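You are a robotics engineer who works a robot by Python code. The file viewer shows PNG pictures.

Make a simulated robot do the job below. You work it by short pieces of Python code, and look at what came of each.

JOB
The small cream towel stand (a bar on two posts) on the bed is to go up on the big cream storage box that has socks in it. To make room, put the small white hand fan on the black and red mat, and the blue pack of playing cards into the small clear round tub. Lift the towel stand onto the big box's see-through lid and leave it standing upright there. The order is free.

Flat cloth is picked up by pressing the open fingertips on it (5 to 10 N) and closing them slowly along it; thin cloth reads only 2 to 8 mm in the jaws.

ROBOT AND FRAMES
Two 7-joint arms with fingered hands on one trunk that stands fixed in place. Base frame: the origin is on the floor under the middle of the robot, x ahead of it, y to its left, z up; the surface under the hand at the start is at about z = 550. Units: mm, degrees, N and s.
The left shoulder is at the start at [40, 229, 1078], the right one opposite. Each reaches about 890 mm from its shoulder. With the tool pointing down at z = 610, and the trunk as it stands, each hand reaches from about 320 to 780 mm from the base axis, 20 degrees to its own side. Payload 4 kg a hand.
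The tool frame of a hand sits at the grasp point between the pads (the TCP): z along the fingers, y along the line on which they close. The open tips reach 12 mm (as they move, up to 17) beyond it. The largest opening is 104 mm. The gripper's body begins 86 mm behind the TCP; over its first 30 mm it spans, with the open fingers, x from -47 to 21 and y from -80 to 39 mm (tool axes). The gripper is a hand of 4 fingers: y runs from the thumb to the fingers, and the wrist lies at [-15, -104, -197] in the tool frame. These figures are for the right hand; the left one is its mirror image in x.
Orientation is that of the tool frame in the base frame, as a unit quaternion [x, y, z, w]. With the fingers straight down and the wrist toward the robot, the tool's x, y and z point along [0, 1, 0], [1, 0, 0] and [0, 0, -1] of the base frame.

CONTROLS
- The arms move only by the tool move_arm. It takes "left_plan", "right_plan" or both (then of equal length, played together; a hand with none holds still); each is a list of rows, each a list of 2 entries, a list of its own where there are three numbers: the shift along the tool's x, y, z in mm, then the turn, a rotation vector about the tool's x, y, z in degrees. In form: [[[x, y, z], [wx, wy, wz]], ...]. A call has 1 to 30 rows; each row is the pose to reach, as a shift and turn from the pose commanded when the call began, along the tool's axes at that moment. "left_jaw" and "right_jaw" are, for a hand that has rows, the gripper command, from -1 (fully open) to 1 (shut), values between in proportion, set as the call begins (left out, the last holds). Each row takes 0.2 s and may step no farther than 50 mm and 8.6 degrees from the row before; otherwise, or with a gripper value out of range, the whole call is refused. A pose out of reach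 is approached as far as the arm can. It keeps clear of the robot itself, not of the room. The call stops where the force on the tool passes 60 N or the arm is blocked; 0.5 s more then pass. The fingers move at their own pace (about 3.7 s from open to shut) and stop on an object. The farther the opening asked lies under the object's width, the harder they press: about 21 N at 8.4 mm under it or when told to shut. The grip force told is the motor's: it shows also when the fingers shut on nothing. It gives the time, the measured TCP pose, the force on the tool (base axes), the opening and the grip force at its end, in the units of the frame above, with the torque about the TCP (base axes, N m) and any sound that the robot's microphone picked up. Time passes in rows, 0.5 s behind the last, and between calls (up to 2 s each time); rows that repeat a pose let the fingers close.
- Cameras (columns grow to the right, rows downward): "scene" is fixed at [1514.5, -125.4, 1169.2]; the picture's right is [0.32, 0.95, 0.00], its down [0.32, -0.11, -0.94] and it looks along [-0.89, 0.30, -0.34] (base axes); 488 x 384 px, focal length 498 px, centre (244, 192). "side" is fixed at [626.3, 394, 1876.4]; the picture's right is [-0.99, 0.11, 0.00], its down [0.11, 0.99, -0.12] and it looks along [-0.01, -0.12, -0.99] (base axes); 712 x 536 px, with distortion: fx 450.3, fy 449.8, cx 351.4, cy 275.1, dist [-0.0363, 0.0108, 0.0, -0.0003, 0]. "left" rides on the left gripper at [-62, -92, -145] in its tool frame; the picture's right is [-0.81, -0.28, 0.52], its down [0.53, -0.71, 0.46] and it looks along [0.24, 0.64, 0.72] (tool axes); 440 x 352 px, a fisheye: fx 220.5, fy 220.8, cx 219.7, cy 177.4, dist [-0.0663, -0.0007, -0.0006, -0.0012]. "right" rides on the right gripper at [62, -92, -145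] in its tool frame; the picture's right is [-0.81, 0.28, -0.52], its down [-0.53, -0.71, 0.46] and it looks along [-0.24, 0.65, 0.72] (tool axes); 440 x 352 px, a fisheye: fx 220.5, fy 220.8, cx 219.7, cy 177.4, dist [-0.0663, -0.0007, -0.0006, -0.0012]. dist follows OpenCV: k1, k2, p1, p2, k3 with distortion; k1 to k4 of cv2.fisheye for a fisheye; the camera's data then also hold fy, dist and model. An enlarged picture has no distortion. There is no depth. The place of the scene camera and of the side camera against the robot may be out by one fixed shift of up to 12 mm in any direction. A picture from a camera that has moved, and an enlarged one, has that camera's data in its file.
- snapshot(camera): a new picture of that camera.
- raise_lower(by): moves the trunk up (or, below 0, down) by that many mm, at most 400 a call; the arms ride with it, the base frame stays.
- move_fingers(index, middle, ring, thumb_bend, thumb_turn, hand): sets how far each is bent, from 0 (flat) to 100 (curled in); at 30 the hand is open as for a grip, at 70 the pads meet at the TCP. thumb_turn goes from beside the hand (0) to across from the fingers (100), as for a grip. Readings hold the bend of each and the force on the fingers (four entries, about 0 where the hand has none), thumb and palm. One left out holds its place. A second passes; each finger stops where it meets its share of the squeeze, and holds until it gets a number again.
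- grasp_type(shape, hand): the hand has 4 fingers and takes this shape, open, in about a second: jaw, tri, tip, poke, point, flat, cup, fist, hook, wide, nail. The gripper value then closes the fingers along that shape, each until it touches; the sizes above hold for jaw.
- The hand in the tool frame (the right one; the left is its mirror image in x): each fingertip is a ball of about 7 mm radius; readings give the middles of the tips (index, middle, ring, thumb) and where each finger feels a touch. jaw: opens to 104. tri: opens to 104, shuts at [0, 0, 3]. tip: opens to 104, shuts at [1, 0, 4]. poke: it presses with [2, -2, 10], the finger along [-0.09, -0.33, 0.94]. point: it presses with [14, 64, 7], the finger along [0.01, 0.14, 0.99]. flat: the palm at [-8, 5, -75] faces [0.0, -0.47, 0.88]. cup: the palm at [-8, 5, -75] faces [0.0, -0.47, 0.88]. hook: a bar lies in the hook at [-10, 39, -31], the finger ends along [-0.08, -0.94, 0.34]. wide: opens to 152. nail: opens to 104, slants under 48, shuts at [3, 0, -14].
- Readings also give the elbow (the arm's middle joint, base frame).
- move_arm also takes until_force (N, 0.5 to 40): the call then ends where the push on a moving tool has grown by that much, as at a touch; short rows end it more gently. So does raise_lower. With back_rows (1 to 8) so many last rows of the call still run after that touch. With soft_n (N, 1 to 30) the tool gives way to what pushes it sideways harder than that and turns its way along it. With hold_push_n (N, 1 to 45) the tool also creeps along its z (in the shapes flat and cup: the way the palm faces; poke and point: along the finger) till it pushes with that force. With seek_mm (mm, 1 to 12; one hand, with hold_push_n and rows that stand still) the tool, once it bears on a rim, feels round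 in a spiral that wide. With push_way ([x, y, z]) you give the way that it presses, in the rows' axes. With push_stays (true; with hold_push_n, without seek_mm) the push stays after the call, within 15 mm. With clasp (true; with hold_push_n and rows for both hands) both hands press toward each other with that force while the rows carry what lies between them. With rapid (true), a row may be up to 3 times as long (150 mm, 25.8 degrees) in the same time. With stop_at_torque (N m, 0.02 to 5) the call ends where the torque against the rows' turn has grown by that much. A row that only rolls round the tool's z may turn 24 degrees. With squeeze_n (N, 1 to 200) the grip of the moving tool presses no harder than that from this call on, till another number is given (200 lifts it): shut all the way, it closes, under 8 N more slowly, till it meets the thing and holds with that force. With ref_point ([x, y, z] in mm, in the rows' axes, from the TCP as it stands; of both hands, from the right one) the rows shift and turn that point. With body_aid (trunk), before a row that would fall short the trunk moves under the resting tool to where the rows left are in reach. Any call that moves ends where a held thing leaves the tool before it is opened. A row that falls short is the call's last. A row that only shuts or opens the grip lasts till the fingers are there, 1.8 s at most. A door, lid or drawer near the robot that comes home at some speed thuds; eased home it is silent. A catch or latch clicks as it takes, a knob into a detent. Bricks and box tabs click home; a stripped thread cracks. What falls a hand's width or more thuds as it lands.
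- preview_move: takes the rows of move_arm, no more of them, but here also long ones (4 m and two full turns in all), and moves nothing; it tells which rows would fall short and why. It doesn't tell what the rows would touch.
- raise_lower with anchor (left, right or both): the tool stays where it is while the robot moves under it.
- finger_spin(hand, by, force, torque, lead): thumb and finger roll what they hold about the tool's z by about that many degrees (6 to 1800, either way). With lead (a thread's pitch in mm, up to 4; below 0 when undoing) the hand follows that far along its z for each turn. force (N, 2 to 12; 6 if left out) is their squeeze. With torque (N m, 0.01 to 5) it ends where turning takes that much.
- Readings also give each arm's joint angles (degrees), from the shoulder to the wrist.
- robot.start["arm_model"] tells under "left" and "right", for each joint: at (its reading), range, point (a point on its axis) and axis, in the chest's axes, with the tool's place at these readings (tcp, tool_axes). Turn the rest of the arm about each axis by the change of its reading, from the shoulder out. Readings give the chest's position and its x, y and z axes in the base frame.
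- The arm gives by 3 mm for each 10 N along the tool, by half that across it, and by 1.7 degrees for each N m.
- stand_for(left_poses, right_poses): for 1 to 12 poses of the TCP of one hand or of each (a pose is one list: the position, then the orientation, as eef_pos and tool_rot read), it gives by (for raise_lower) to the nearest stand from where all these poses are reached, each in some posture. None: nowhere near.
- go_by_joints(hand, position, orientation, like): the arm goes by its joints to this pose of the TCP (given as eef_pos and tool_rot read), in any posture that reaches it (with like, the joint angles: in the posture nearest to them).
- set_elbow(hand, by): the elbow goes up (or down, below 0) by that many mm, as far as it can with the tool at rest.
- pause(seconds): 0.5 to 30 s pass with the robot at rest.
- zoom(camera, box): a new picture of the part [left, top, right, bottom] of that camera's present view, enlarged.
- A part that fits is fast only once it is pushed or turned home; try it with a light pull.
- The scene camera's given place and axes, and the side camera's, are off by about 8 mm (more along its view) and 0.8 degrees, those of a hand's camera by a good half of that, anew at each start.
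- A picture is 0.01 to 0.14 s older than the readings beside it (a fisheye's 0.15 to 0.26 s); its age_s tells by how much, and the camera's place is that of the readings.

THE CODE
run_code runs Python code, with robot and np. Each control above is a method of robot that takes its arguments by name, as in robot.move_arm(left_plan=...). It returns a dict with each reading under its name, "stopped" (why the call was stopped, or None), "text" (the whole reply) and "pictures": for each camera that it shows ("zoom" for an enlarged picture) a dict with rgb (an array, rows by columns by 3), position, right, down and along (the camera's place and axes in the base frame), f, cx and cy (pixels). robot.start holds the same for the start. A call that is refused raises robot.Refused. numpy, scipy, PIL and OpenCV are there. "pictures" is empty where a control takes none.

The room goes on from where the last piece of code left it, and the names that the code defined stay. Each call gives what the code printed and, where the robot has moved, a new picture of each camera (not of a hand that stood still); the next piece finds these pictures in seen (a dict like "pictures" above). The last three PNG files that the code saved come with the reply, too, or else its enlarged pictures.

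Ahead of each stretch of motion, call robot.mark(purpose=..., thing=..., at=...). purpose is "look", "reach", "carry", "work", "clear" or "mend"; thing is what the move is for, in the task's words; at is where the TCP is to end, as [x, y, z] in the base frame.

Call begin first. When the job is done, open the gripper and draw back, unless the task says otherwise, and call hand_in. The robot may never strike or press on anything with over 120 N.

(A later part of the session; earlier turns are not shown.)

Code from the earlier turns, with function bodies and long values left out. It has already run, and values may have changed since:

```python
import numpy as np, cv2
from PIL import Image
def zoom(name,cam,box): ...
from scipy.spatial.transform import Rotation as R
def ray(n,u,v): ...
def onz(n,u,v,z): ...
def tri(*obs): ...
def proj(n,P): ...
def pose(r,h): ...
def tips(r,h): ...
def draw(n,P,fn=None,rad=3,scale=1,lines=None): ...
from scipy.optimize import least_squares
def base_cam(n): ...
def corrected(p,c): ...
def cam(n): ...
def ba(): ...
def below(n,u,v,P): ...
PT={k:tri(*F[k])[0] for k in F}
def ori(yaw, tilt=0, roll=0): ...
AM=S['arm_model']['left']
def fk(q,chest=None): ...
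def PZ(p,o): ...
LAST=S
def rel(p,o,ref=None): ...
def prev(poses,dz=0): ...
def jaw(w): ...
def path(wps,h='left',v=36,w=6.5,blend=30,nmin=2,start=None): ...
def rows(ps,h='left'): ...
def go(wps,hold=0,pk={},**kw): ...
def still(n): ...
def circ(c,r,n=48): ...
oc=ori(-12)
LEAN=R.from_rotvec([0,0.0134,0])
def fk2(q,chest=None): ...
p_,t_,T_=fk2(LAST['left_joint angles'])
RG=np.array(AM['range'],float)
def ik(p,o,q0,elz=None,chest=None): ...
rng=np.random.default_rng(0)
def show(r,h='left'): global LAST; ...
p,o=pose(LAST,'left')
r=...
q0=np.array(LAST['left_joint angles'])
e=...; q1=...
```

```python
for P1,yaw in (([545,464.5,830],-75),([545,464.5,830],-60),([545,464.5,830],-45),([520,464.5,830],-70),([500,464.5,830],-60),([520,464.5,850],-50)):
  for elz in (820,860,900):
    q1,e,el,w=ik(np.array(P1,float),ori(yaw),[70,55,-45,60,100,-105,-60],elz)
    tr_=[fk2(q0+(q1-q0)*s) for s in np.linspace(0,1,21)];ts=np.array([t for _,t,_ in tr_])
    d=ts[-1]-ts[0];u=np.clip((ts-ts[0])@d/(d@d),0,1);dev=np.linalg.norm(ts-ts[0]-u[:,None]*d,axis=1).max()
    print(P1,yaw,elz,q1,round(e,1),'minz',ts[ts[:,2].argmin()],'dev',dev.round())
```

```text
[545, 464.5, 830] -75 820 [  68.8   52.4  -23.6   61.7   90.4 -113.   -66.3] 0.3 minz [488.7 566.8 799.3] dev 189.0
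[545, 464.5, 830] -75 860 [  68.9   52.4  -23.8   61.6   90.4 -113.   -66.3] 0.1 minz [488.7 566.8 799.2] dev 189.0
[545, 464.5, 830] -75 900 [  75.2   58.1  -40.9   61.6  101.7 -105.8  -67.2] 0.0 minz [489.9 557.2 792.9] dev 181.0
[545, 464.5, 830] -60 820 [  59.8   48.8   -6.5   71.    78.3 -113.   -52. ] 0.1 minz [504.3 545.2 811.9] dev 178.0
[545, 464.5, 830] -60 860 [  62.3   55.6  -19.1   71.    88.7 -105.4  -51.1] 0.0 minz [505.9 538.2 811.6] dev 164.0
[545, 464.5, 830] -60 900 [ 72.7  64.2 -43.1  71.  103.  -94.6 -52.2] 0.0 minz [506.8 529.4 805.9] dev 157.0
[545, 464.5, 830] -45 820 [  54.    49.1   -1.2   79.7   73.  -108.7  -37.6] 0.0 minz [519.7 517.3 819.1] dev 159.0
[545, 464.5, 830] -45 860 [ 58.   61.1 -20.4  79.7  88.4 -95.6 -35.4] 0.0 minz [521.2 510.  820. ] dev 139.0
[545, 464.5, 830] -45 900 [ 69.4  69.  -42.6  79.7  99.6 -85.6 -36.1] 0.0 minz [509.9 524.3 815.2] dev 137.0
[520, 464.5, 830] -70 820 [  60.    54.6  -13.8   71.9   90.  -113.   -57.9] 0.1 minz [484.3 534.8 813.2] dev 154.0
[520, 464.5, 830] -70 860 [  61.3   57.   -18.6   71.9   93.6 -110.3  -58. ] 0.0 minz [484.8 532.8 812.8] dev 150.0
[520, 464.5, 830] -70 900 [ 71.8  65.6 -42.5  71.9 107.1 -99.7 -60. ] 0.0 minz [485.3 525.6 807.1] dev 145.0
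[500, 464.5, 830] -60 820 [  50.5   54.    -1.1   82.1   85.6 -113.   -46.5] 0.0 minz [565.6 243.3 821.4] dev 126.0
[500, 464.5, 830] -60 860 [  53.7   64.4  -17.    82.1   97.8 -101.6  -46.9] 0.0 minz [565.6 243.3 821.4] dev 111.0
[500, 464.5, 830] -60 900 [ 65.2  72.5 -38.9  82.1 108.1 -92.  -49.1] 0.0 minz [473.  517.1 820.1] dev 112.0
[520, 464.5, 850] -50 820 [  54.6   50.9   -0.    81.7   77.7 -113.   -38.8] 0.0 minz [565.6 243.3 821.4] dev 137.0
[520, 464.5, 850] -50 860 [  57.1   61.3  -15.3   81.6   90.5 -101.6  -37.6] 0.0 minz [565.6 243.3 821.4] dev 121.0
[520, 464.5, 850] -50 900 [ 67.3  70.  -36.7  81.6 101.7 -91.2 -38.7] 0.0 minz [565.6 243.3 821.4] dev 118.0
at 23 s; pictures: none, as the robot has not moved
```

```python
gf=np.array([546,464.5,725.])
robot.mark(purpose='reach',thing='small white hand fan',at=gf.tolist())
P1=np.array([522,464.5,830.]);q1,e,el,w=ik(P1,ori(-72),[66,61,-30,72,100,-105,-59],885);print(q1,e)
r=show(robot.go_by_joints(hand='left',position=P1.tolist(),orientation=ori(-72).as_quat().tolist(),like=q1.tolist()))
zoom('l_fan10','left',[120,100,340,320])
HL=np.array([[574,434.3,735],[478,434.4,735],[456,464.5,735],[478,495,735],[576,494.6,735]])
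draw('l_fan10',[PT['button'],PT['hub']],lines=[HL,circ([652.4,464.8,747],63.5)])
draw('l_fan3',[PT['button'],PT['hub']],lines=[HL,HL-[0,0,25],circ([652.4,464.8,747],63.5),circ([652.4,464.8,710],63.5)],scale=2)
```

```text
[  67.7   61.7  -33.    70.2  101.9 -104.9  -61.1] 6.831051283299429e-06
stopped: None
   time_s: 28.0
   left_eef_pos: [522.2, 465.3, 830.1]
   left_tool_rot: [0.988, 0.156, 0.0, 0.0]
   left_ft_force: [1.4, -1.0, -0.6]
   left_ft_torque: [-0.01, 0.0, -0.03]
   left_gripper_width: 62.7
   left_grip_force: 0.0
   left_bend: [45.0, 46.0, 46.0, 46.0, 99.0]
   left_finger forces: [0.1, 0.0, 0.0, 0.0, 0.1, 0.1]
   left_fingertips: [[-6.0, 39.6, 4.4], [10.7, 38.0, 4.2], [28.8, 39.2, -0.6], [-0.5, -40.1, 2.9]]
   left_joint angles: [66.2, 61.3, -30.5, 70.9, 101.0, -105.8, -60.8]
   left_elbow: [214.9, 524.1, 883.5]
   chest position: [12.9, 0.7, 932.4]
l_fan10 (440, 440, 3) {'position': array([434.2, 534. , 974.3]), 'right': array([-0.9,  0. , -0.5]), 'down': array([ 0.3,  0.8, -0.5]), 'along': array([ 0.4, -0.5, -0.7]), 'f': 308.7, 'cx': 192.0, 'cy': 139.0, 'age_s': 0.202}
at 28 s; pictures: scene, left, side, l_fan10.png, l_fan3.png
```

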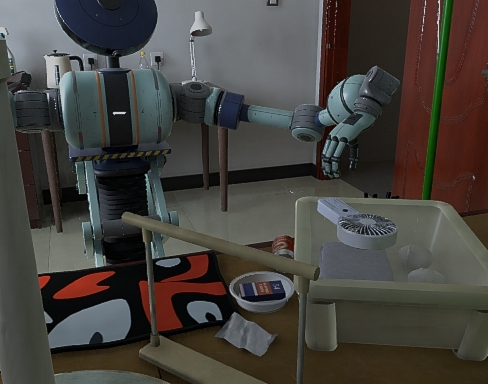

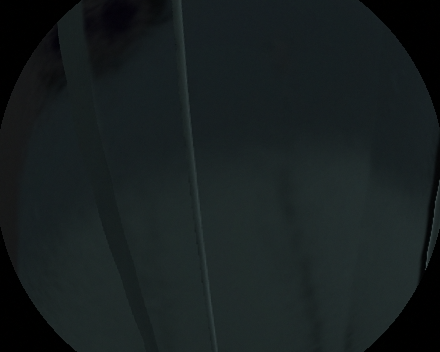

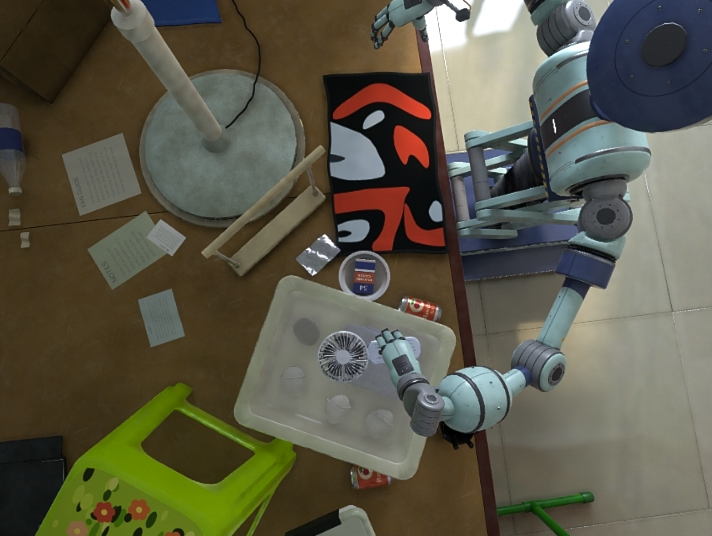

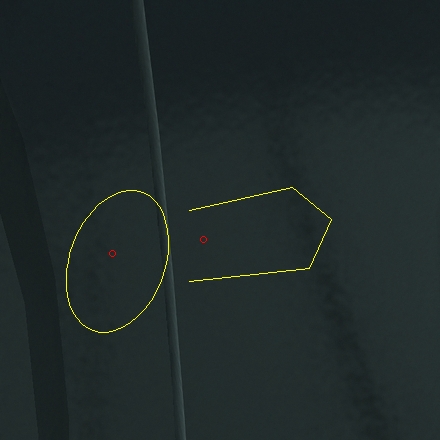

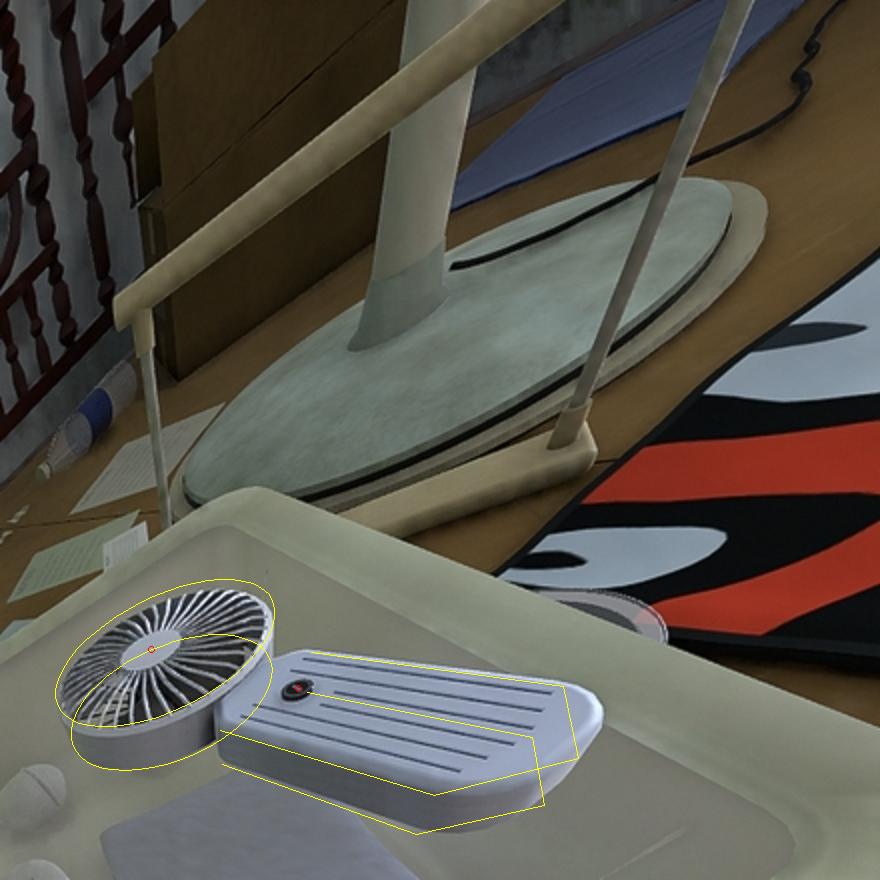

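```python
r=show(robot.set_elbow(hand='left',by=120))
of=ori(-90)
ps=path([(gf+[0,0,52],of),(gf,of)],v=16,w=4.5,blend=10);print(np.array([x for x,_ in ps]))
t=robot.preview_move(left_plan=rows(ps))['text'];print(t)
if t.startswith('every') and r['stopped'] is None:
    r=show(robot.move_arm(left_plan=rows(ps),left_jaw=jaw(82)))
zoom('l_fan11','left',[120,100,340,320]);zoom('c_fan11','scene',[300,160,420,262]);zoom('s_fan11','side',[308,305,438,400])
```

```text
stopped: None
   time_s: 30.6
   left_eef_pos: [522.1, 465.0, 829.9]
   left_tool_rot: [0.988, 0.156, 0.0, 0.001]
   left_ft_force: [0.2, 0.2, -0.1]
   left_ft_torque: [-0.02, 0.0, -0.01]
   left_gripper_width: 62.7
   left_grip_force: 0.1
   left_bend: [45.0, 46.0, 46.0, 46.0, 99.0]
   left_finger forces: [0.1, 0.0, 0.0, 0.1, 0.0, 0.0]
   left_fingertips: [[-6.0, 39.6, 4.4], [10.7, 38.0, 4.2], [28.8, 39.2, -0.6], [-0.5, -40.1, 2.9]]
   left_joint angles: [121.5, 68.5, -117.9, 70.9, 135.1, -82.8, -72.8]
   left_elbow: [177.0, 540.1, 999.8]
   chest position: [12.9, 0.6, 932.3]
[[524.2 465.  825.3]
 [529.2 464.9 814.1]
 [535.2 464.7 801. ]
 [540.9 464.6 787.7]
 [545.  464.5 773.7]
 [546.  464.5 758.3]
 [546.  464.5 742.5]
 [546.  464.5 729.8]
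 [546.  464.5 725. ]]
every row is in reach
left fingertips at the last pose, as now bent (base frame): [[540.0, 425.0, 721.0], [557.0, 426.0, 721.0], [574.0, 425.0, 725.0], [546.0, 504.0, 722.0]]
stopped: None
   time_s: 33.3
   left_eef_pos: [545.2, 464.7, 725.9]
   left_tool_rot: [1.0, -0.001, 0.0, 0.001]
   left_ft_force: [0.1, -0.4, -0.7]
   left_ft_torque: [0.04, -0.02, -0.01]
   left_gripper_width: 81.7
   left_grip_force: 0.0
   left_bend: [38.0, 39.0, 39.0, 39.0, 99.0]
   left_finger forces: [0.0, 0.0, 0.0, 0.0, 0.0, 0.2]
   left_fingertips: [[-5.8, 48.1, 3.7], [10.6, 47.1, 4.1], [28.2, 47.4, -0.1], [-0.1, -49.2, 2.5]]
   left_joint angles: [101.9, 59.3, -112.9, 55.9, 139.2, -87.1, -98.9]
   left_elbow: [240.2, 511.1, 961.6]
   left joints allow a turn about the tool's z of: [40.0, -270.0]
   chest position: [13.0, 0.7, 932.4]
l_fan11 (440, 440, 3) {'position': array([483.3, 556.5, 868.9]), 'right': array([-0.8,  0.3, -0.5]), 'down': array([ 0.5,  0.7, -0.5]), 'along': array([ 0.2, -0.6, -0.7]), 'f': 308.7, 'cx': 192.0, 'cy': 139.0, 'age_s': 0.205}
c_fan11 (384, 488, 3) {'position': array([1514.5, -125.4, 1169.2]), 'right': array([0.3, 0.9, 0. ]), 'down': array([ 0.3, -0.1, -0.9]), 'along': array([-0.9,  0.3, -0.3]), 'f': 1876.7, 'cx': -192.7, 'cy': 120.5, 'age_s': 0.087}
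s_fan11 (539, 712, 3) {'position': array([ 626.3,  394. , 1876.4]), 'right': array([-1. ,  0.1,  0. ]), 'down': array([ 0.1,  1. , -0.1]), 'along': array([-0. , -0.1, -1. ]), 'f': 2457.2, 'cx': 237.6, 'cy': -155.1, 'age_s': 0.048}
at 33 s; pictures: scene, left, side, l_fan11.png, c_fan11.png, s_fan11.png
```

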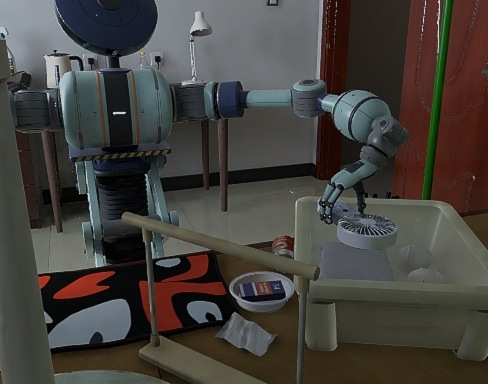

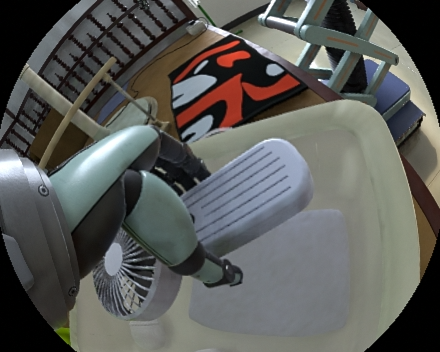

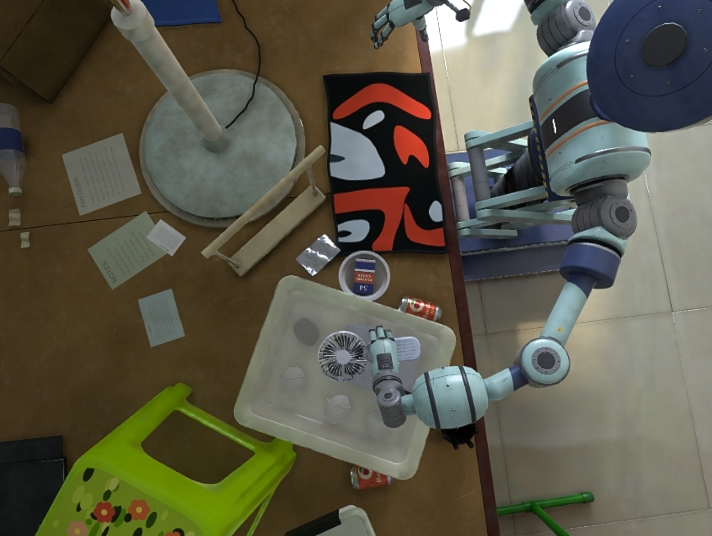

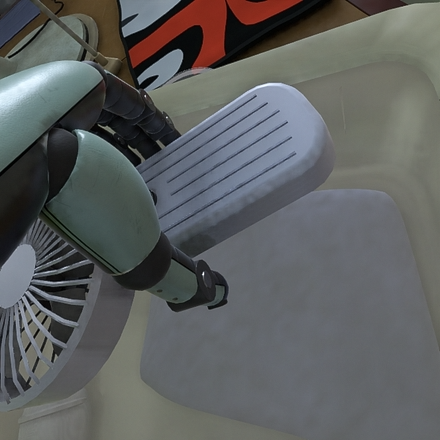

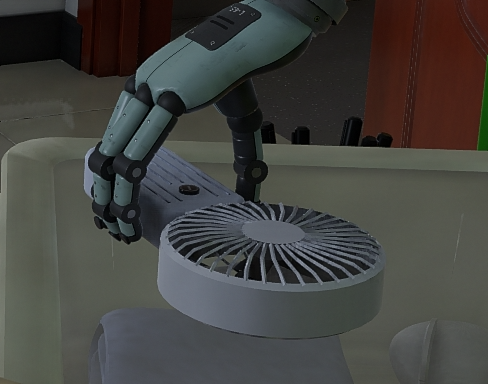

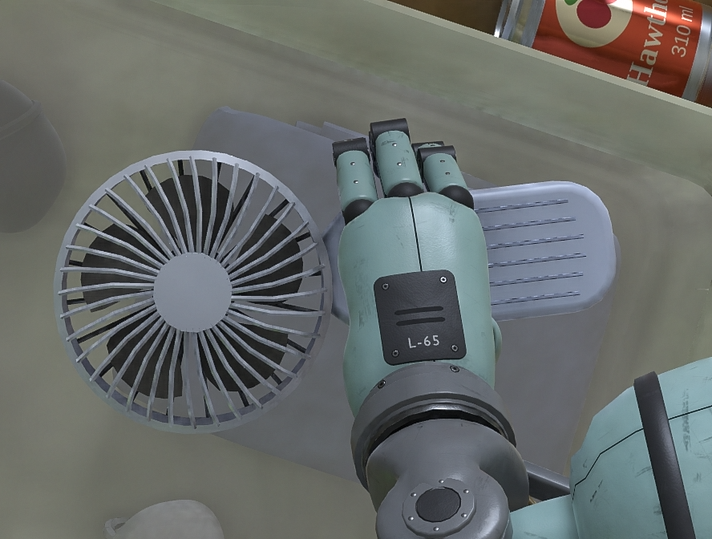

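```python
r=show(robot.move_arm(left_plan=still(2),left_jaw=jaw(36),squeeze_n=200))
zoom('l_fan12','left',[120,100,340,320])
if r['left_grip_force']>15 and r['left_gripper_width']>48:
    robot.mark(purpose='carry',thing='small white hand fan',at=[440,10,572])
    p,o=pose(LAST,'left');fan_grasp=p.copy()
    r=go([(p+[0,-3,45],of)],pk=dict(v=16))
zoom('l_fan13','left',[120,100,340,320]);zoom('c_fan13','scene',[300,150,420,252])
```

```text
stopped: None
   time_s: 35.0
   left_eef_pos: [545.3, 464.6, 725.8]
   left_tool_rot: [1.0, -0.001, 0.0, 0.001]
   left_ft_force: [-0.7, -0.2, -0.6]
   left_mean force: [0.23, -0.02, 0.27]
   left_ft_torque: [0.04, 0.01, -0.01]
   left_gripper_width: 50.8
   left_grip_force: 21.2
   left_bend: [49.0, 49.0, 49.0, 54.0, 100.0]
   left_finger forces: [11.4, 6.5, 3.0, 0.1, 20.8, 0.0]
   left_fingertips: [[-5.9, 33.2, 4.1], [11.0, 34.1, 3.8], [26.5, 33.7, -1.2], [-1.5, -34.9, 2.9]]
   left_touch: [[-5.4, 29.9, 4.8], [11.1, 30.2, 3.7], [26.6, 29.4, 0.9], [0.0, -30.6, 3.5]]
   left_joint angles: [101.9, 59.3, -112.9, 56.0, 139.2, -87.1, -98.9]
   left_elbow: [240.2, 511.1, 961.6]
   left joints allow a turn about the tool's z of: [40.0, -270.0]
   chest position: [13.1, 0.7, 932.4]
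l_fan12 (440, 440, 3) {'position': array([483.4, 556.3, 868.9]), 'right': array([-0.8,  0.3, -0.5]), 'down': array([ 0.5,  0.7, -0.5]), 'along': array([ 0.2, -0.6, -0.7]), 'f': 308.7, 'cx': 192.0, 'cy': 139.0, 'age_s': 0.22}
stopped: None
   time_s: 36.4
   left_eef_pos: [547.3, 461.4, 770.7]
   left_tool_rot: [1.0, 0.0, -0.001, -0.003]
   left_ft_force: [0.0, 0.1, -1.8]
   left_ft_torque: [0.0, 0.04, -0.05]
   left_gripper_width: 50.5
   left_grip_force: 21.3
   left_bend: [50.0, 49.0, 49.0, 54.0, 100.0]
   left_finger forces: [11.9, 6.4, 2.8, 0.1, 20.8, 0.1]
   left_fingertips: [[-5.9, 33.2, 4.1], [11.0, 34.1, 3.8], [26.9, 34.3, 0.9], [-1.5, -34.9, 2.9]]
   left_touch: [[-5.5, 30.2, 3.9], [10.4, 29.3, 3.2], [26.8, 28.5, 1.0], [-0.5, -29.6, 2.6]]
   left_joint angles: [107.5, 58.9, -113.8, 56.4, 138.9, -90.4, -95.4]
   left_elbow: [236.3, 510.5, 982.3]
   left joints allow a turn about the tool's z of: [30.0, -270.0]
   chest position: [13.3, 0.3, 933.2]
l_fan13 (440, 440, 3) {'position': array([483.2, 552.8, 915.5]), 'right': array([-0.8,  0.3, -0.5]), 'down': array([ 0.5,  0.7, -0.5]), 'along': array([ 0.2, -0.6, -0.7]), 'f': 308.7, 'cx': 192.0, 'cy': 139.0, 'age_s': 0.219}
c_fan13 (384, 488, 3) {'position': array([1514.5, -125.4, 1169.2]), 'right': array([0.3, 0.9, 0. ]), 'down': array([ 0.3, -0.1, -0.9]), 'along': array([-0.9,  0.3, -0.3]), 'f': 1876.7, 'cx': -192.7, 'cy': 158.1, 'age_s': 0.068}
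at 36 s; pictures: scene, left, side, l_fan12.png, l_fan13.png, c_fan13.png
```

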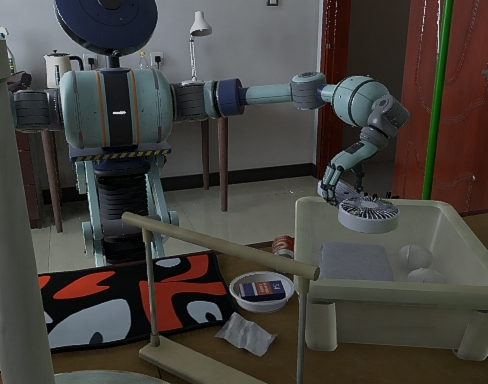

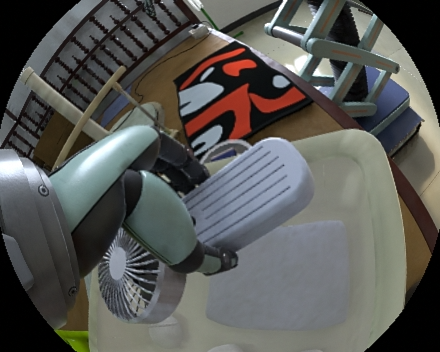

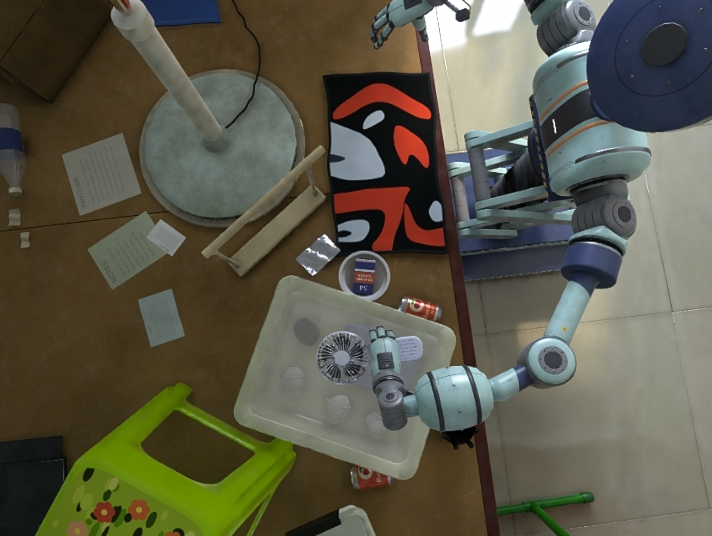

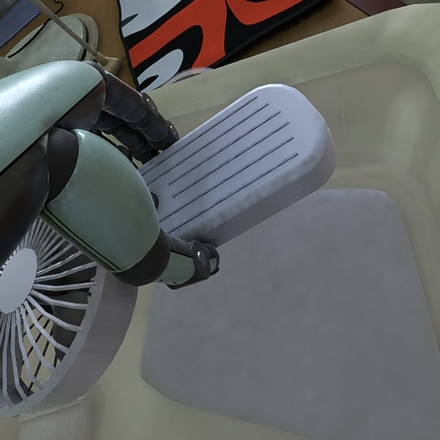

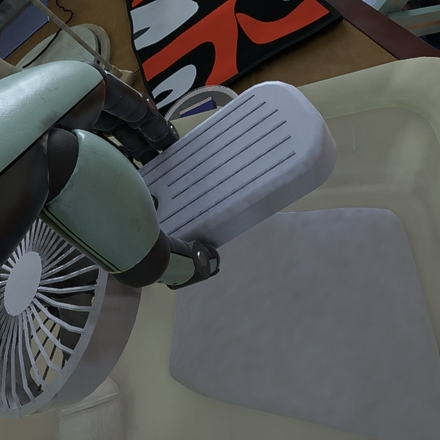

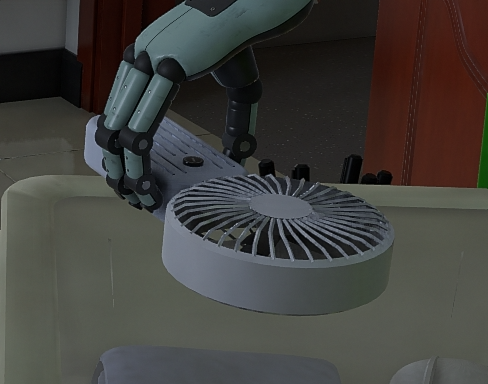

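```python
om=ori(-84);pm=np.array([428,20,569.])
robot.mark(purpose='carry',thing='small white hand fan',at=pm.tolist())
ps=path([([455,180,775],ori(-86)),([pm[0],pm[1],680],om),(pm+[0,0,18],om)],v=32,blend=35)
print(len(ps),np.array([x for x,_ in ps]))
t=robot.preview_move(left_plan=rows(ps+[(pm-[0,0,5],om)]))['text'];print(t)
if t.startswith('every'):
    r=show(robot.move_arm(left_plan=rows(ps)))
    if r['stopped'] is None and 'out of reach' not in r['text']:
        r=go([(pm-[0,0,5],om)],pk=dict(v=3.5),until_force=2.5)
zoom('l_fan14','left',[120,100,340,320]);zoom('c_fan14','scene',[85,225,225,335]);zoom('r_fan14','right',[0,100,130,240])
```

```text
20 [[543.9 450.9 770.9]
 [535.5 425.4 771.2]
 [525.7 395.5 771.7]
 [515.8 365.5 772.2]
 [506.  335.5 772.6]
 [496.2 305.6 773.1]
 [486.4 275.6 773.5]
 [476.6 245.7 773.8]
 [467.1 215.9 773.1]
 [458.7 186.8 769.1]
 [452.1 158.7 759.6]
 [446.9 131.5 745.8]
 [442.3 104.6 730.2]
 [437.8  78.  714.1]
 [433.6  53.2 697. ]
 [430.4  34.  676.6]
 [428.6  23.8 651. ]
 [428.1  20.6 621.4]
 [428.   20.1 596.4]
 [428.   20.  587. ]]
every row is in reach
left fingertips at the last pose, as now bent (base frame): [[426.0, -16.0, 560.0], [443.0, -14.0, 560.0], [459.0, -12.0, 563.0], [423.0, 54.0, 561.0]]
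stopped: None
   time_s: 40.8
   left_eef_pos: [427.9, 19.4, 586.3]
   left_tool_rot: [0.999, 0.051, 0.0, 0.001]
   left_ft_force: [-1.5, 0.3, -3.0]
   left_ft_torque: [-0.04, 0.06, 0.02]
   left_gripper_width: 50.4
   left_grip_force: 20.9
   left_bend: [49.0, 49.0, 49.0, 54.0, 100.0]
   left_finger forces: [10.8, 6.9, 3.4, 0.0, 21.3, 0.0]
   left_fingertips: [[-5.9, 33.2, 4.1], [11.0, 34.1, 3.8], [28.3, 33.7, -0.1], [-0.6, -34.6, 2.5]]
   left_touch: [[-5.9, 30.6, 4.4], [11.1, 30.0, 3.8], [27.5, 29.1, -0.2], [0.4, -29.7, 2.3]]
   left_joint angles: [96.5, 31.2, -124.3, 111.7, 87.4, -22.1, -6.9]
   left_elbow: [348.6, 387.0, 955.0]
   left joints allow a turn about the tool's z of: [0.0, 0.0]
   chest position: [12.3, -0.6, 934.9]
stopped: stopped in row 6 (left hand): the force on the tool changed by as much as was asked; the commanded pose now lies on the row's line, as far along as the tool got
   time_s: 42.5
   left_eef_pos: [428.4, 19.5, 575.0]
   left_tool_rot: [0.999, 0.051, 0.001, 0.001]
   left_ft_force: [-0.7, 0.0, -0.7]
   left_ft_torque: [0.0, 0.03, -0.03]
   left_gripper_width: 50.4
   left_grip_force: 21.5
   left_bend: [49.0, 49.0, 50.0, 54.0, 100.0]
   left_finger forces: [10.6, 6.8, 3.5, 0.1, 21.4, 0.0]
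   left_fingertips: [[-5.9, 33.2, 4.1], [11.0, 34.1, 3.8], [28.3, 33.7, -0.1], [-0.6, -34.6, 2.5]]
   left_touch: [[-5.8, 29.5, 3.6], [10.4, 29.4, 4.0], [27.7, 28.9, -0.7], [0.0, -30.2, 3.5]]
   left_joint angles: [95.1, 30.9, -124.5, 110.8, 86.0, -21.6, -6.7]
   left_elbow: [348.1, 385.2, 946.2]
   left joints allow a turn about the tool's z of: [0.0, 0.0]
   chest position: [12.3, -0.6, 934.7]
   stopped in row 6 (left hand): the force on the tool changed by as much as was asked; the commanded pose now lies on the row's line, as far along as the tool got
l_fan14 (440, 440, 3) {'position': array([356.4, 104.8, 719.6]), 'right': array([-0.8,  0.2, -0.5]), 'down': array([ 0.5,  0.8, -0.5]), 'along': array([ 0.3, -0.6, -0.7]), 'f': 308.7, 'cx': 192.0, 'cy': 139.0, 'age_s': 0.195}
c_fan14 (384, 488, 3) {'position': array([1514.5, -125.4, 1169.2]), 'right': array([0.3, 0.9, 0. ]), 'down': array([ 0.3, -0.1, -0.9]), 'along': array([-0.9,  0.3, -0.3]), 'f': 1737.6, 'cx': 554.2, 'cy': -114.7, 'age_s': 0.111}
r_fan14 (440, 440, 3) {'position': array([ 334.1, -210.6, 1028.5]), 'right': array([ 0.3, -0.8,  0.5]), 'down': array([-0.7, -0.5, -0.5]), 'along': array([ 0.6, -0.2, -0.7]), 'f': 102.6, 'cx': 219.8, 'cy': 219.8, 'age_s': 0.239}
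at 43 s; pictures: scene, left, side, l_fan14.png, c_fan14.png, r_fan14.png
```

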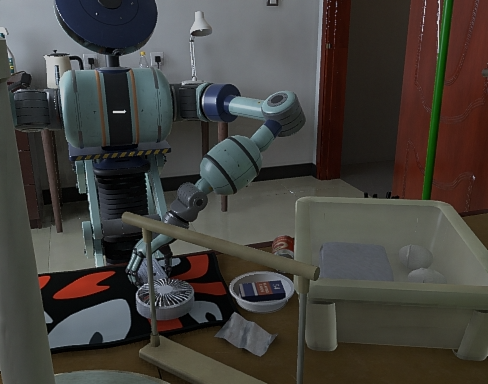

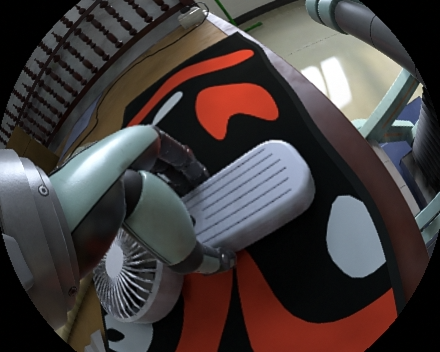

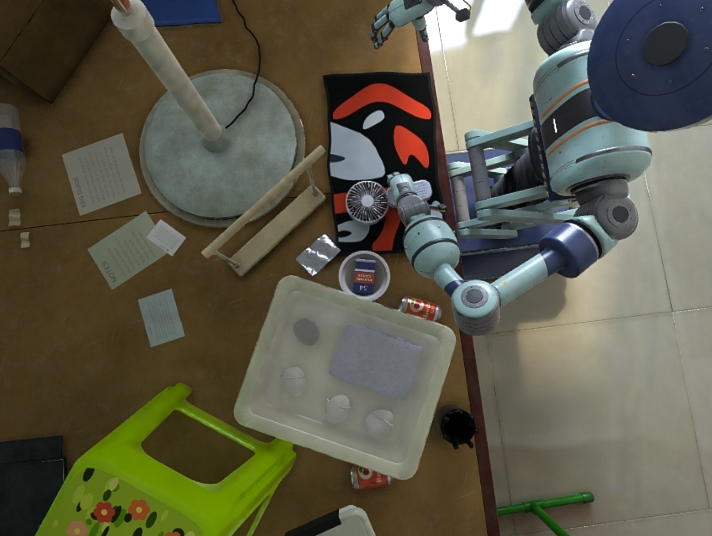

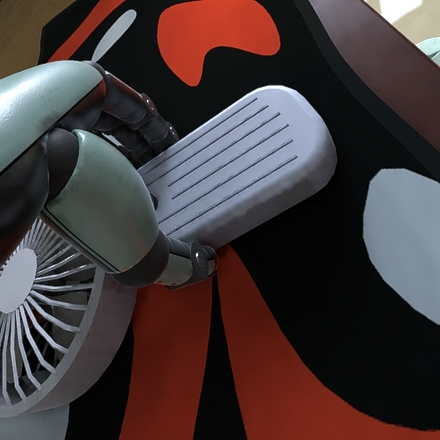

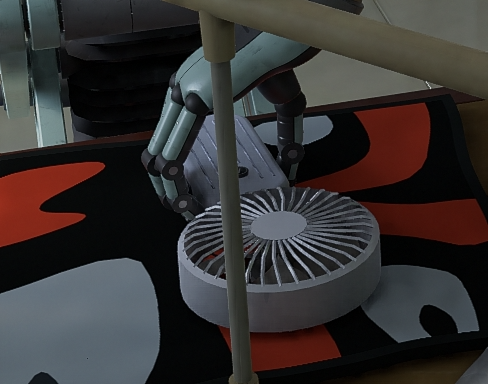

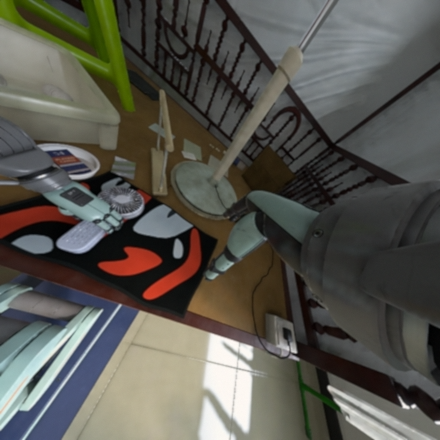

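```python
print('mat',tri(('c_fan14',86,212),('l_fan14',193,86)),tri(('c_fan14',78,166),('l_fan14',263,61)),tri(('c_fan14',39,208),('l_fan14',212,58)))
print('hub',tri(('c_fan14',279,226),('l_fan14',20,282)))
zoom('s_standA','side',[280,135,340,215]);zoom('s_standB','side',[192,225,272,285]);zoom('c_stand2','scene',[110,200,330,300])
A=np.array([645,-49.8,826.]);B=np.array([953.5,184.8,826.]);u=(B-A)/np.linalg.norm(B-A);nn=np.array([u[1],-u[0],0])
base=np.array([[969.8,162,565],[930.9,211,565],[652.9,.7,565],[691.7,-49.1,565],[969.8,162,565]])
ims=[]
for n in ('l_stand9','l_stand5','r_stand2','r_stand3'):
    draw(n,None,fn='t.png',lines=[np.array([A,B]),base],scale=2);ims.append(Image.open('t.png').copy())
W=Image.new('RGB',(1760,1760))
for i,im in enumerate(ims):W.paste(im,(i%2*880,i//2*880))
W.resize((1400,1400)).save('t.png')
ims=[]
for n in ('s_standA','s_standB','c_stand2'):
    draw(n,None,fn='u.png',lines=[np.array([A,B]),base]);ims.append(Image.open('u.png').copy())
W=Image.new('RGB',(1424,930));W.paste(ims[0],(0,0));W.paste(ims[1],(712,0));W.paste(ims[2],(0,540));W.save('u.png')
```

```text
mat (array([407.3, -81.3, 558.5]), array([0.7, 0.7])) (array([348.4, -76.5, 557.3]), array([8.5, 8.5])) (array([ 385.1, -110.1,  552.6]), array([3.6, 3.6]))
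hub (array([536.4,  32.7, 597.6]), array([1.4, 1.4]))
s_standA (539, 712, 3) {'position': array([ 626.3,  394. , 1876.4]), 'right': array([-1. ,  0.1,  0. ]), 'down': array([ 0.1,  1. , -0.1]), 'along': array([-0. , -0.1, -1. ]), 'f': 3007.2, 'cx': 633.2, 'cy': 940.6, 'age_s': 0.072}
s_standB (539, 712, 3) {'position': array([ 626.3,  394. , 1876.4]), 'right': array([-1. ,  0.1,  0. ]), 'down': array([ 0.1,  1. , -0.1]), 'along': array([-0. , -0.1, -1. ]), 'f': 3977.9, 'cx': 1414.2, 'cy': 447.9, 'age_s': 0.072}
c_stand2 (384, 488, 3) {'position': array([1514.5, -125.4, 1169.2]), 'right': array([0.3, 0.9, 0. ]), 'down': array([ 0.3, -0.1, -0.9]), 'along': array([-0.9,  0.3, -0.3]), 'f': 1105.8, 'cx': 297.2, 'cy': 63.3, 'age_s': 0.111}
at 43 s; pictures: c_stand2.png, t.png, u.png
```

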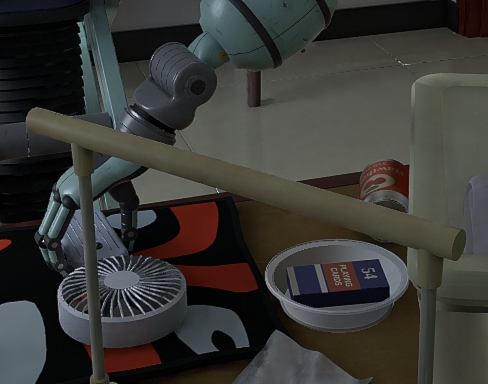

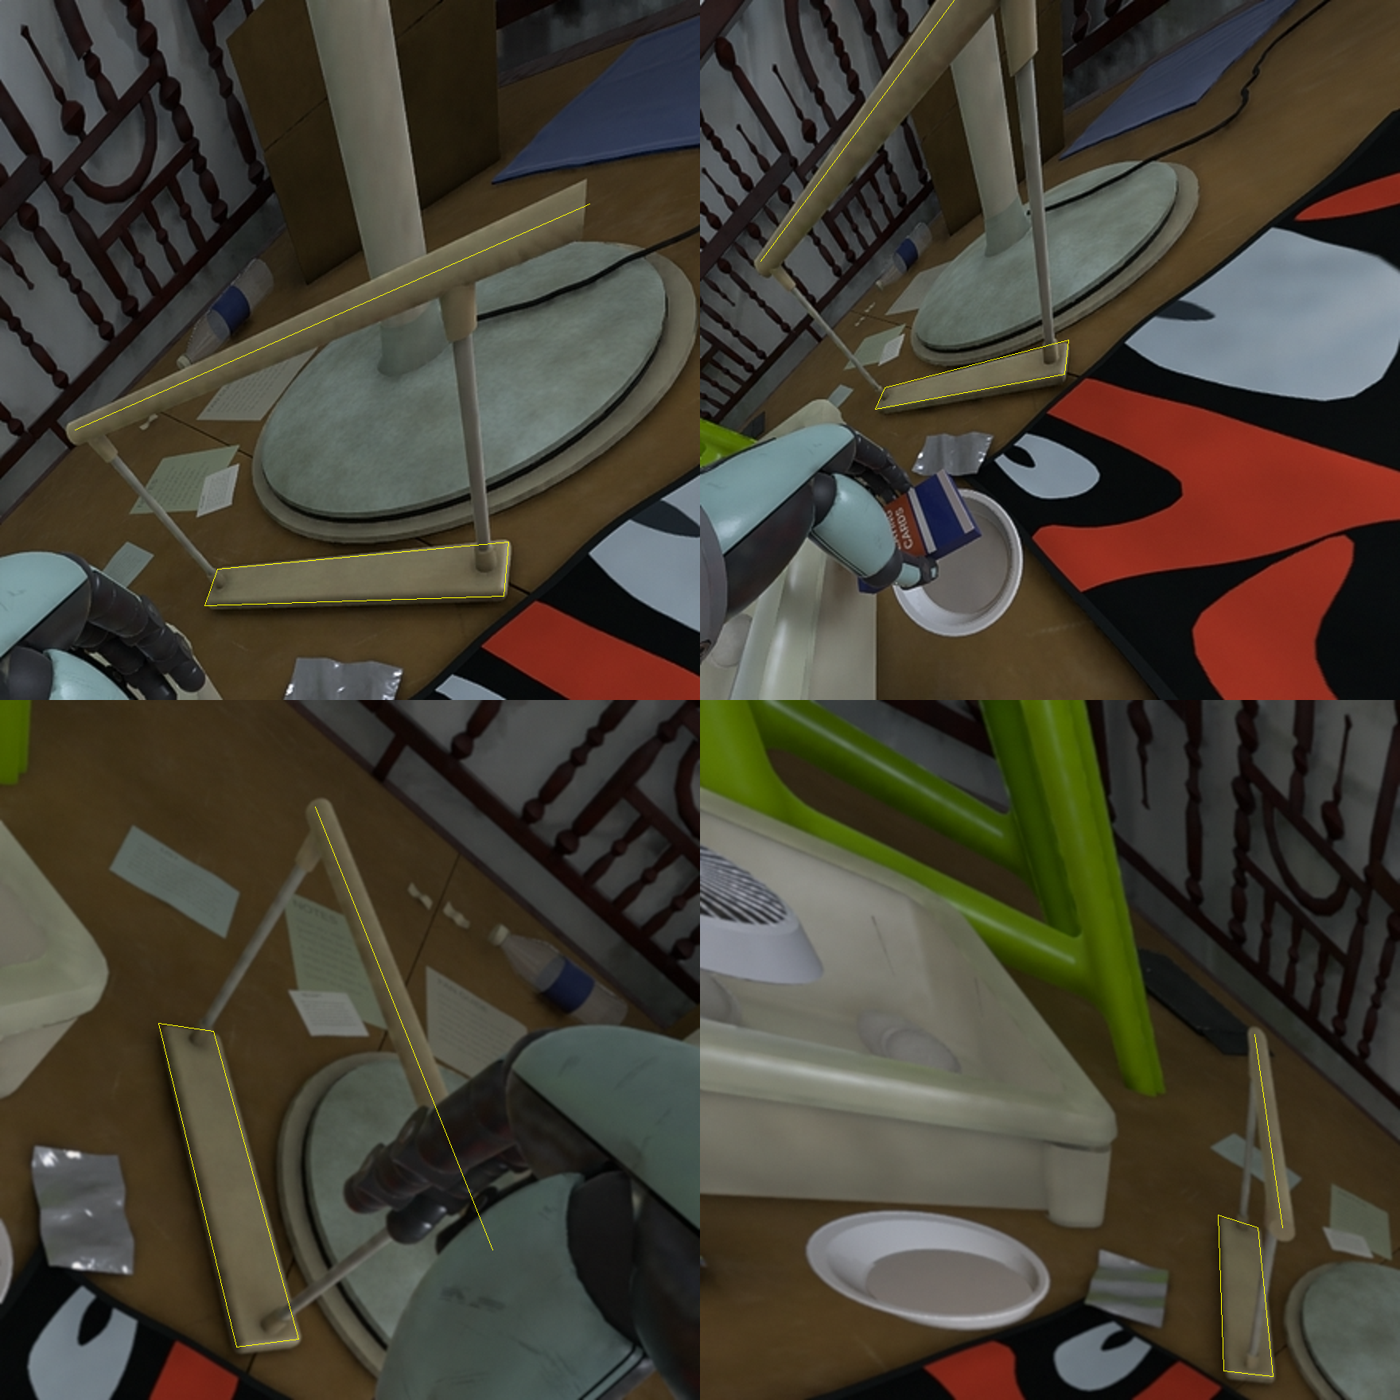

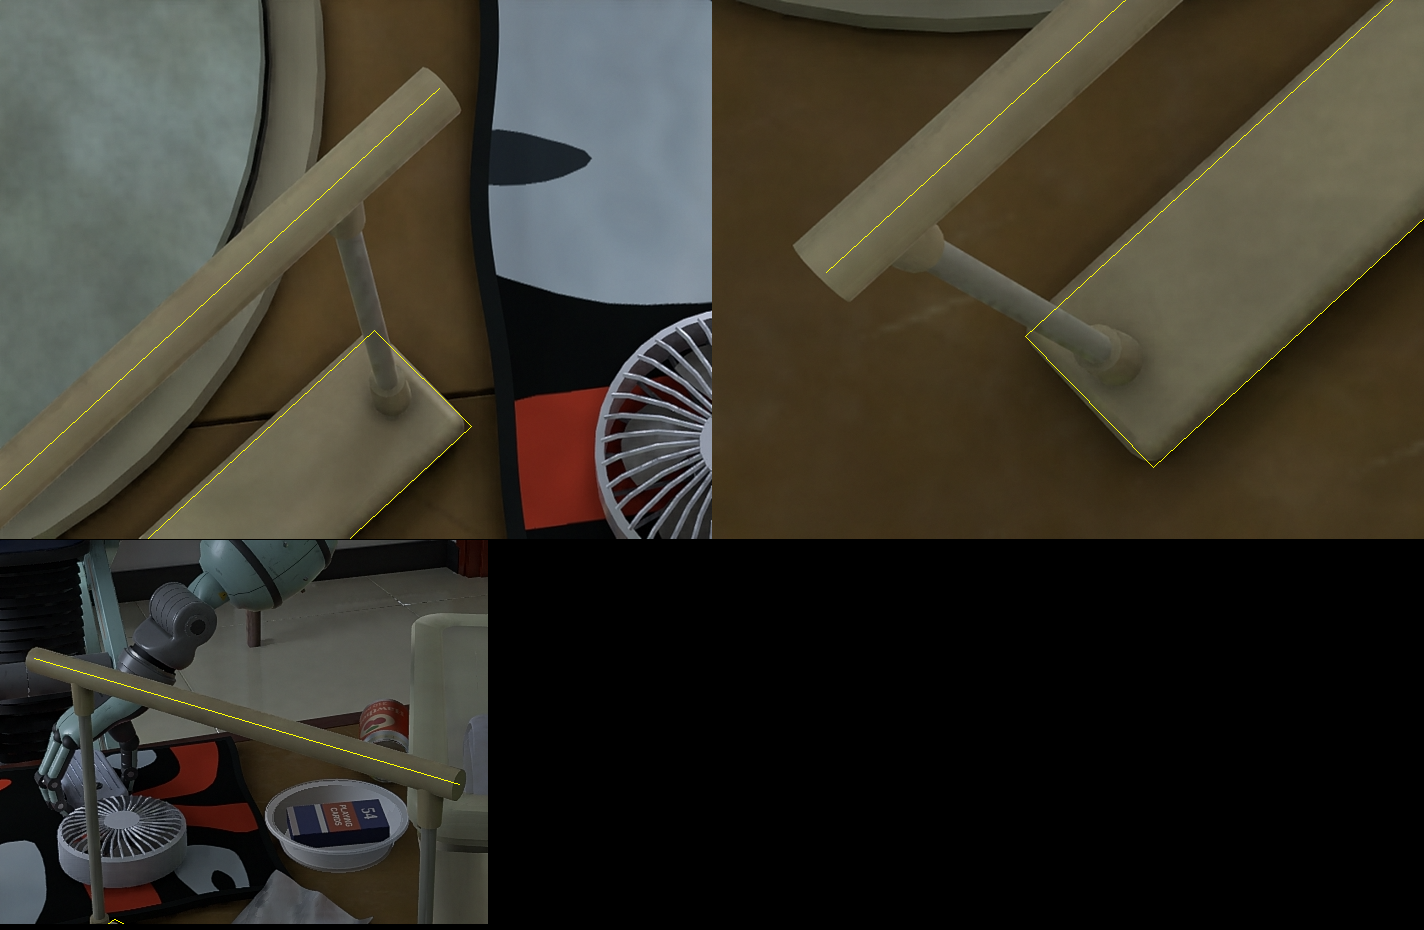

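```python
bar=np.array([806,73.2,824.5])
def camclear(q):
    P,t,T=fk2(q);c=t+np.array([-62,-92,-145])@T;d=P[4]-P[5];d/=np.linalg.norm(d)
    return min(np.linalg.norm(c-(P[5]+s*d)) for s in (100,120,140))
for tilt,roll in ((40,0),(45,3),(50,3),(40,5)):
    og=ori(-52.8,tilt,roll);pg=bar+og.apply([0,0,1.0]);pre=pg-og.apply([0,0,70]);ol=ori(38,tilt,roll)
    W_=[([430,24,680],om),([640,130,870],ori(-60,tilt*.7,roll)),(pre,og),(pg,og),(pg+[-3,0,70],og),(pg+[-40,0,200],og),([720,310,1024],ori(-8,tilt,roll)),([652,513,1024],ol),([652,513,980],ol),(np.array([652,513,984])-ol.apply([0,0,100]),ol)]
    print(tilt,roll,robot.preview_move(left_plan=rows(W_))['text'])
    q=np.array(LAST['left_joint angles'])
    for p,o in W_:
        q,e,el,w=ik(np.array(p,float),o,q);print('   ',q,round(e,1),el,round(camclear(q)))
```

```text
40 0 every row is in reach
left fingertips at the last pose, as now bent (base frame): [[624.0, 487.0, 1079.0], [614.0, 500.0, 1079.0], [601.0, 512.0, 1082.0], [579.0, 458.0, 1036.0]]
    [ 104.5   36.2 -116.7  116.4   99.7  -32.1  -11.9] 0.0 [339.4 409.6 991.1] 152
    [ 96.9  49.3 -89.1  87.7 127.  -37.1 -36.9] 0.0 [296.6 469.7 961.6] 138
    [ 87.2  29.5 -75.6  52.7 135.4 -37.1 -57. ] 0.0 [364.7 372.2 922.3] 132
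    [ 82.8  19.  -71.9  38.2 137.4 -38.8 -67.3] 0.0 [383.6 313.2 897.5] 129
    [ 89.8  20.  -74.8  39.7 135.8 -40.2 -59.2] 0.0 [384.4 318.3 936.6] 128
    [103.1  24.4 -80.4  48.1 132.4 -42.  -42.3] 0.0 [ 368.  343. 1009.] 131
    [ 97.1  55.  -69.5  89.1  55.6 -47.1  34.7] 0.0 [269.  493.9 969.6] 171
    [ 98.8  63.9 -71.2  94.5  26.5 -78.8  60.2] 0.0 [225.  524.8 969. ] 178
    [ 94.4  66.3 -72.9  98.   23.8 -77.   65.6] 0.0 [214.7 531.9 953.9] 182
    [103.3  64.8 -69.  104.7  29.8 -90.2  59.7] 0.0 [216.3 527.9 982.5] 173
45 3 every row is in reach
left fingertips at the last pose, as now bent (base frame): [[621.0, 478.0, 1075.0], [610.0, 491.0, 1076.0], [597.0, 502.0, 1079.0], [579.0, 452.0, 1027.0]]
    [ 104.5   36.2 -116.7  116.4   99.7  -32.1  -11.9] 0.0 [339.4 409.6 991.1] 152
    [ 95.3  51.4 -88.3  91.4 124.8 -31.5 -37.1] 0.0 [288.4 478.4 954.2] 143
    [ 82.3  33.  -71.3  60.8 133.6 -29.7 -58.8] 0.0 [353.2 391.6 899.1] 140
    [ 78.3  21.7 -66.6  45.5 135.7 -32.4 -70.1] 0.0 [375.7 329.5 874.9] 136
    [ 85.8  23.3 -70.9  47.7 133.8 -32.8 -60.7] 0.0 [377.9 337.9 916. ] 137
    [100.4  28.1 -78.7  56.3 129.7 -33.5 -41.5] 0.0 [363.  363.9 993.9] 140
    [ 87.7  54.2 -58.7  93.2  43.9 -48.5  37.3] 0.0 [273.5 492.5 938.2] 172
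    [ 88.2  62.1 -59.8  96.9  16.3 -81.1  57.9] 0.0 [235.5 520.3 941.6] 176
    [ 83.3  64.4 -61.3 100.   13.7 -79.6  63.5] 0.0 [223.8 527.3 926.7] 180
    [ 91.9  62.6 -58.2 108.6  19.1 -94.   57.4] 0.0 [231.7 522.1 954.1] 170
50 3 every row is in reach
left fingertips at the last pose, as now bent (base frame): [[615.0, 473.0, 1071.0], [604.0, 486.0, 1072.0], [591.0, 497.0, 1075.0], [576.0, 450.0, 1019.0]]
    [ 104.5   36.2 -116.7  116.4   99.7  -32.1  -11.9] 0.0 [339.4 409.6 991.1] 152
    [ 91.4  52.4 -84.6  92.3 126.3 -29.4 -40.2] 0.0 [284.4 482.8 939.8] 145
    [ 76.5  33.4 -64.3  62.6 135.9 -28.5 -65.2] 0.0 [346.9 395.2 872.5] 141
    [ 74.1  21.3 -59.9  46.1 137.6 -32.2 -76.6] 0.0 [371.6 328.7 854.5] 137
    [ 81.6  23.6 -64.9  49.5 135.6 -31.1 -66.3] 0.0 [375.  340.9 895. ] 138
    [ 96.8  29.6 -75.   59.4 131.3 -29.3 -45.1] 0.0 [362.  372.6 975.3] 143
    [ 75.1  50.9 -43.   95.8  36.4 -48.9  34. ] 0.0 [281.  482.7 893.1] 170
    [ 73.6  58.6 -42.3  99.5   5.9 -80.2  53.1] 0.0 [245.2 511.7 898. ] 173
    [ 67.7  60.8 -43.1 102.1   3.4 -78.7  58.8] 0.0 [230.4 518.9 882.2] 177
    [ 75.9  59.4 -41.3 113.    8.1 -94.3  52.3] 0.0 [242.6 514.4 907.2] 166
40 5 every row is in reach
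left fingertips at the last pose, as now bent (base frame): [[630.0, 481.0, 1078.0], [619.0, 493.0, 1080.0], [606.0, 504.0, 1084.0], [584.0, 452.0, 1035.0]]
    [ 104.5   36.2 -116.7  116.4   99.7  -32.1  -11.9] 0.0 [339.4 409.6 991.1] 152
    [100.   50.6 -93.1  92.  120.8 -31.7 -32.4] 0.0 [289.9 475.  971.7] 145
    [ 87.9  32.6 -78.8  61.3 128.9 -28.8 -50.6] 0.0 [356.6 388.9 925.1] 143
    [ 82.2  22.4 -73.5  47.  131.3 -30.6 -62.1] 0.0 [377.7 332.4 893.7] 139
    [ 89.7  23.2 -77.   48.1 129.7 -32.6 -53.7] 0.0 [378.8 336.7 935.4] 138
    [104.1  26.8 -83.   54.8 126.2 -35.9 -36.9] 0.0 [ 362.1  356.3 1012.3] 139
    [ 98.9  54.2 -72.1  90.8  49.6 -50.2  38.3] 0.0 [271.6 490.9 975.6] 173
    [101.2  61.7 -74.7  93.3  24.5 -82.7  59.3] 0.0 [234.9 517.7 976.6] 176
    [ 96.9  64.  -76.3  96.8  22.  -81.3  64.5] 0.0 [226.1 525.  960.7] 179
    [105.7  61.3 -72.8 102.7  27.3 -94.4  58.9] 0.0 [232.6 516.5 992.3] 170
at 43 s; pictures: scene, side
```

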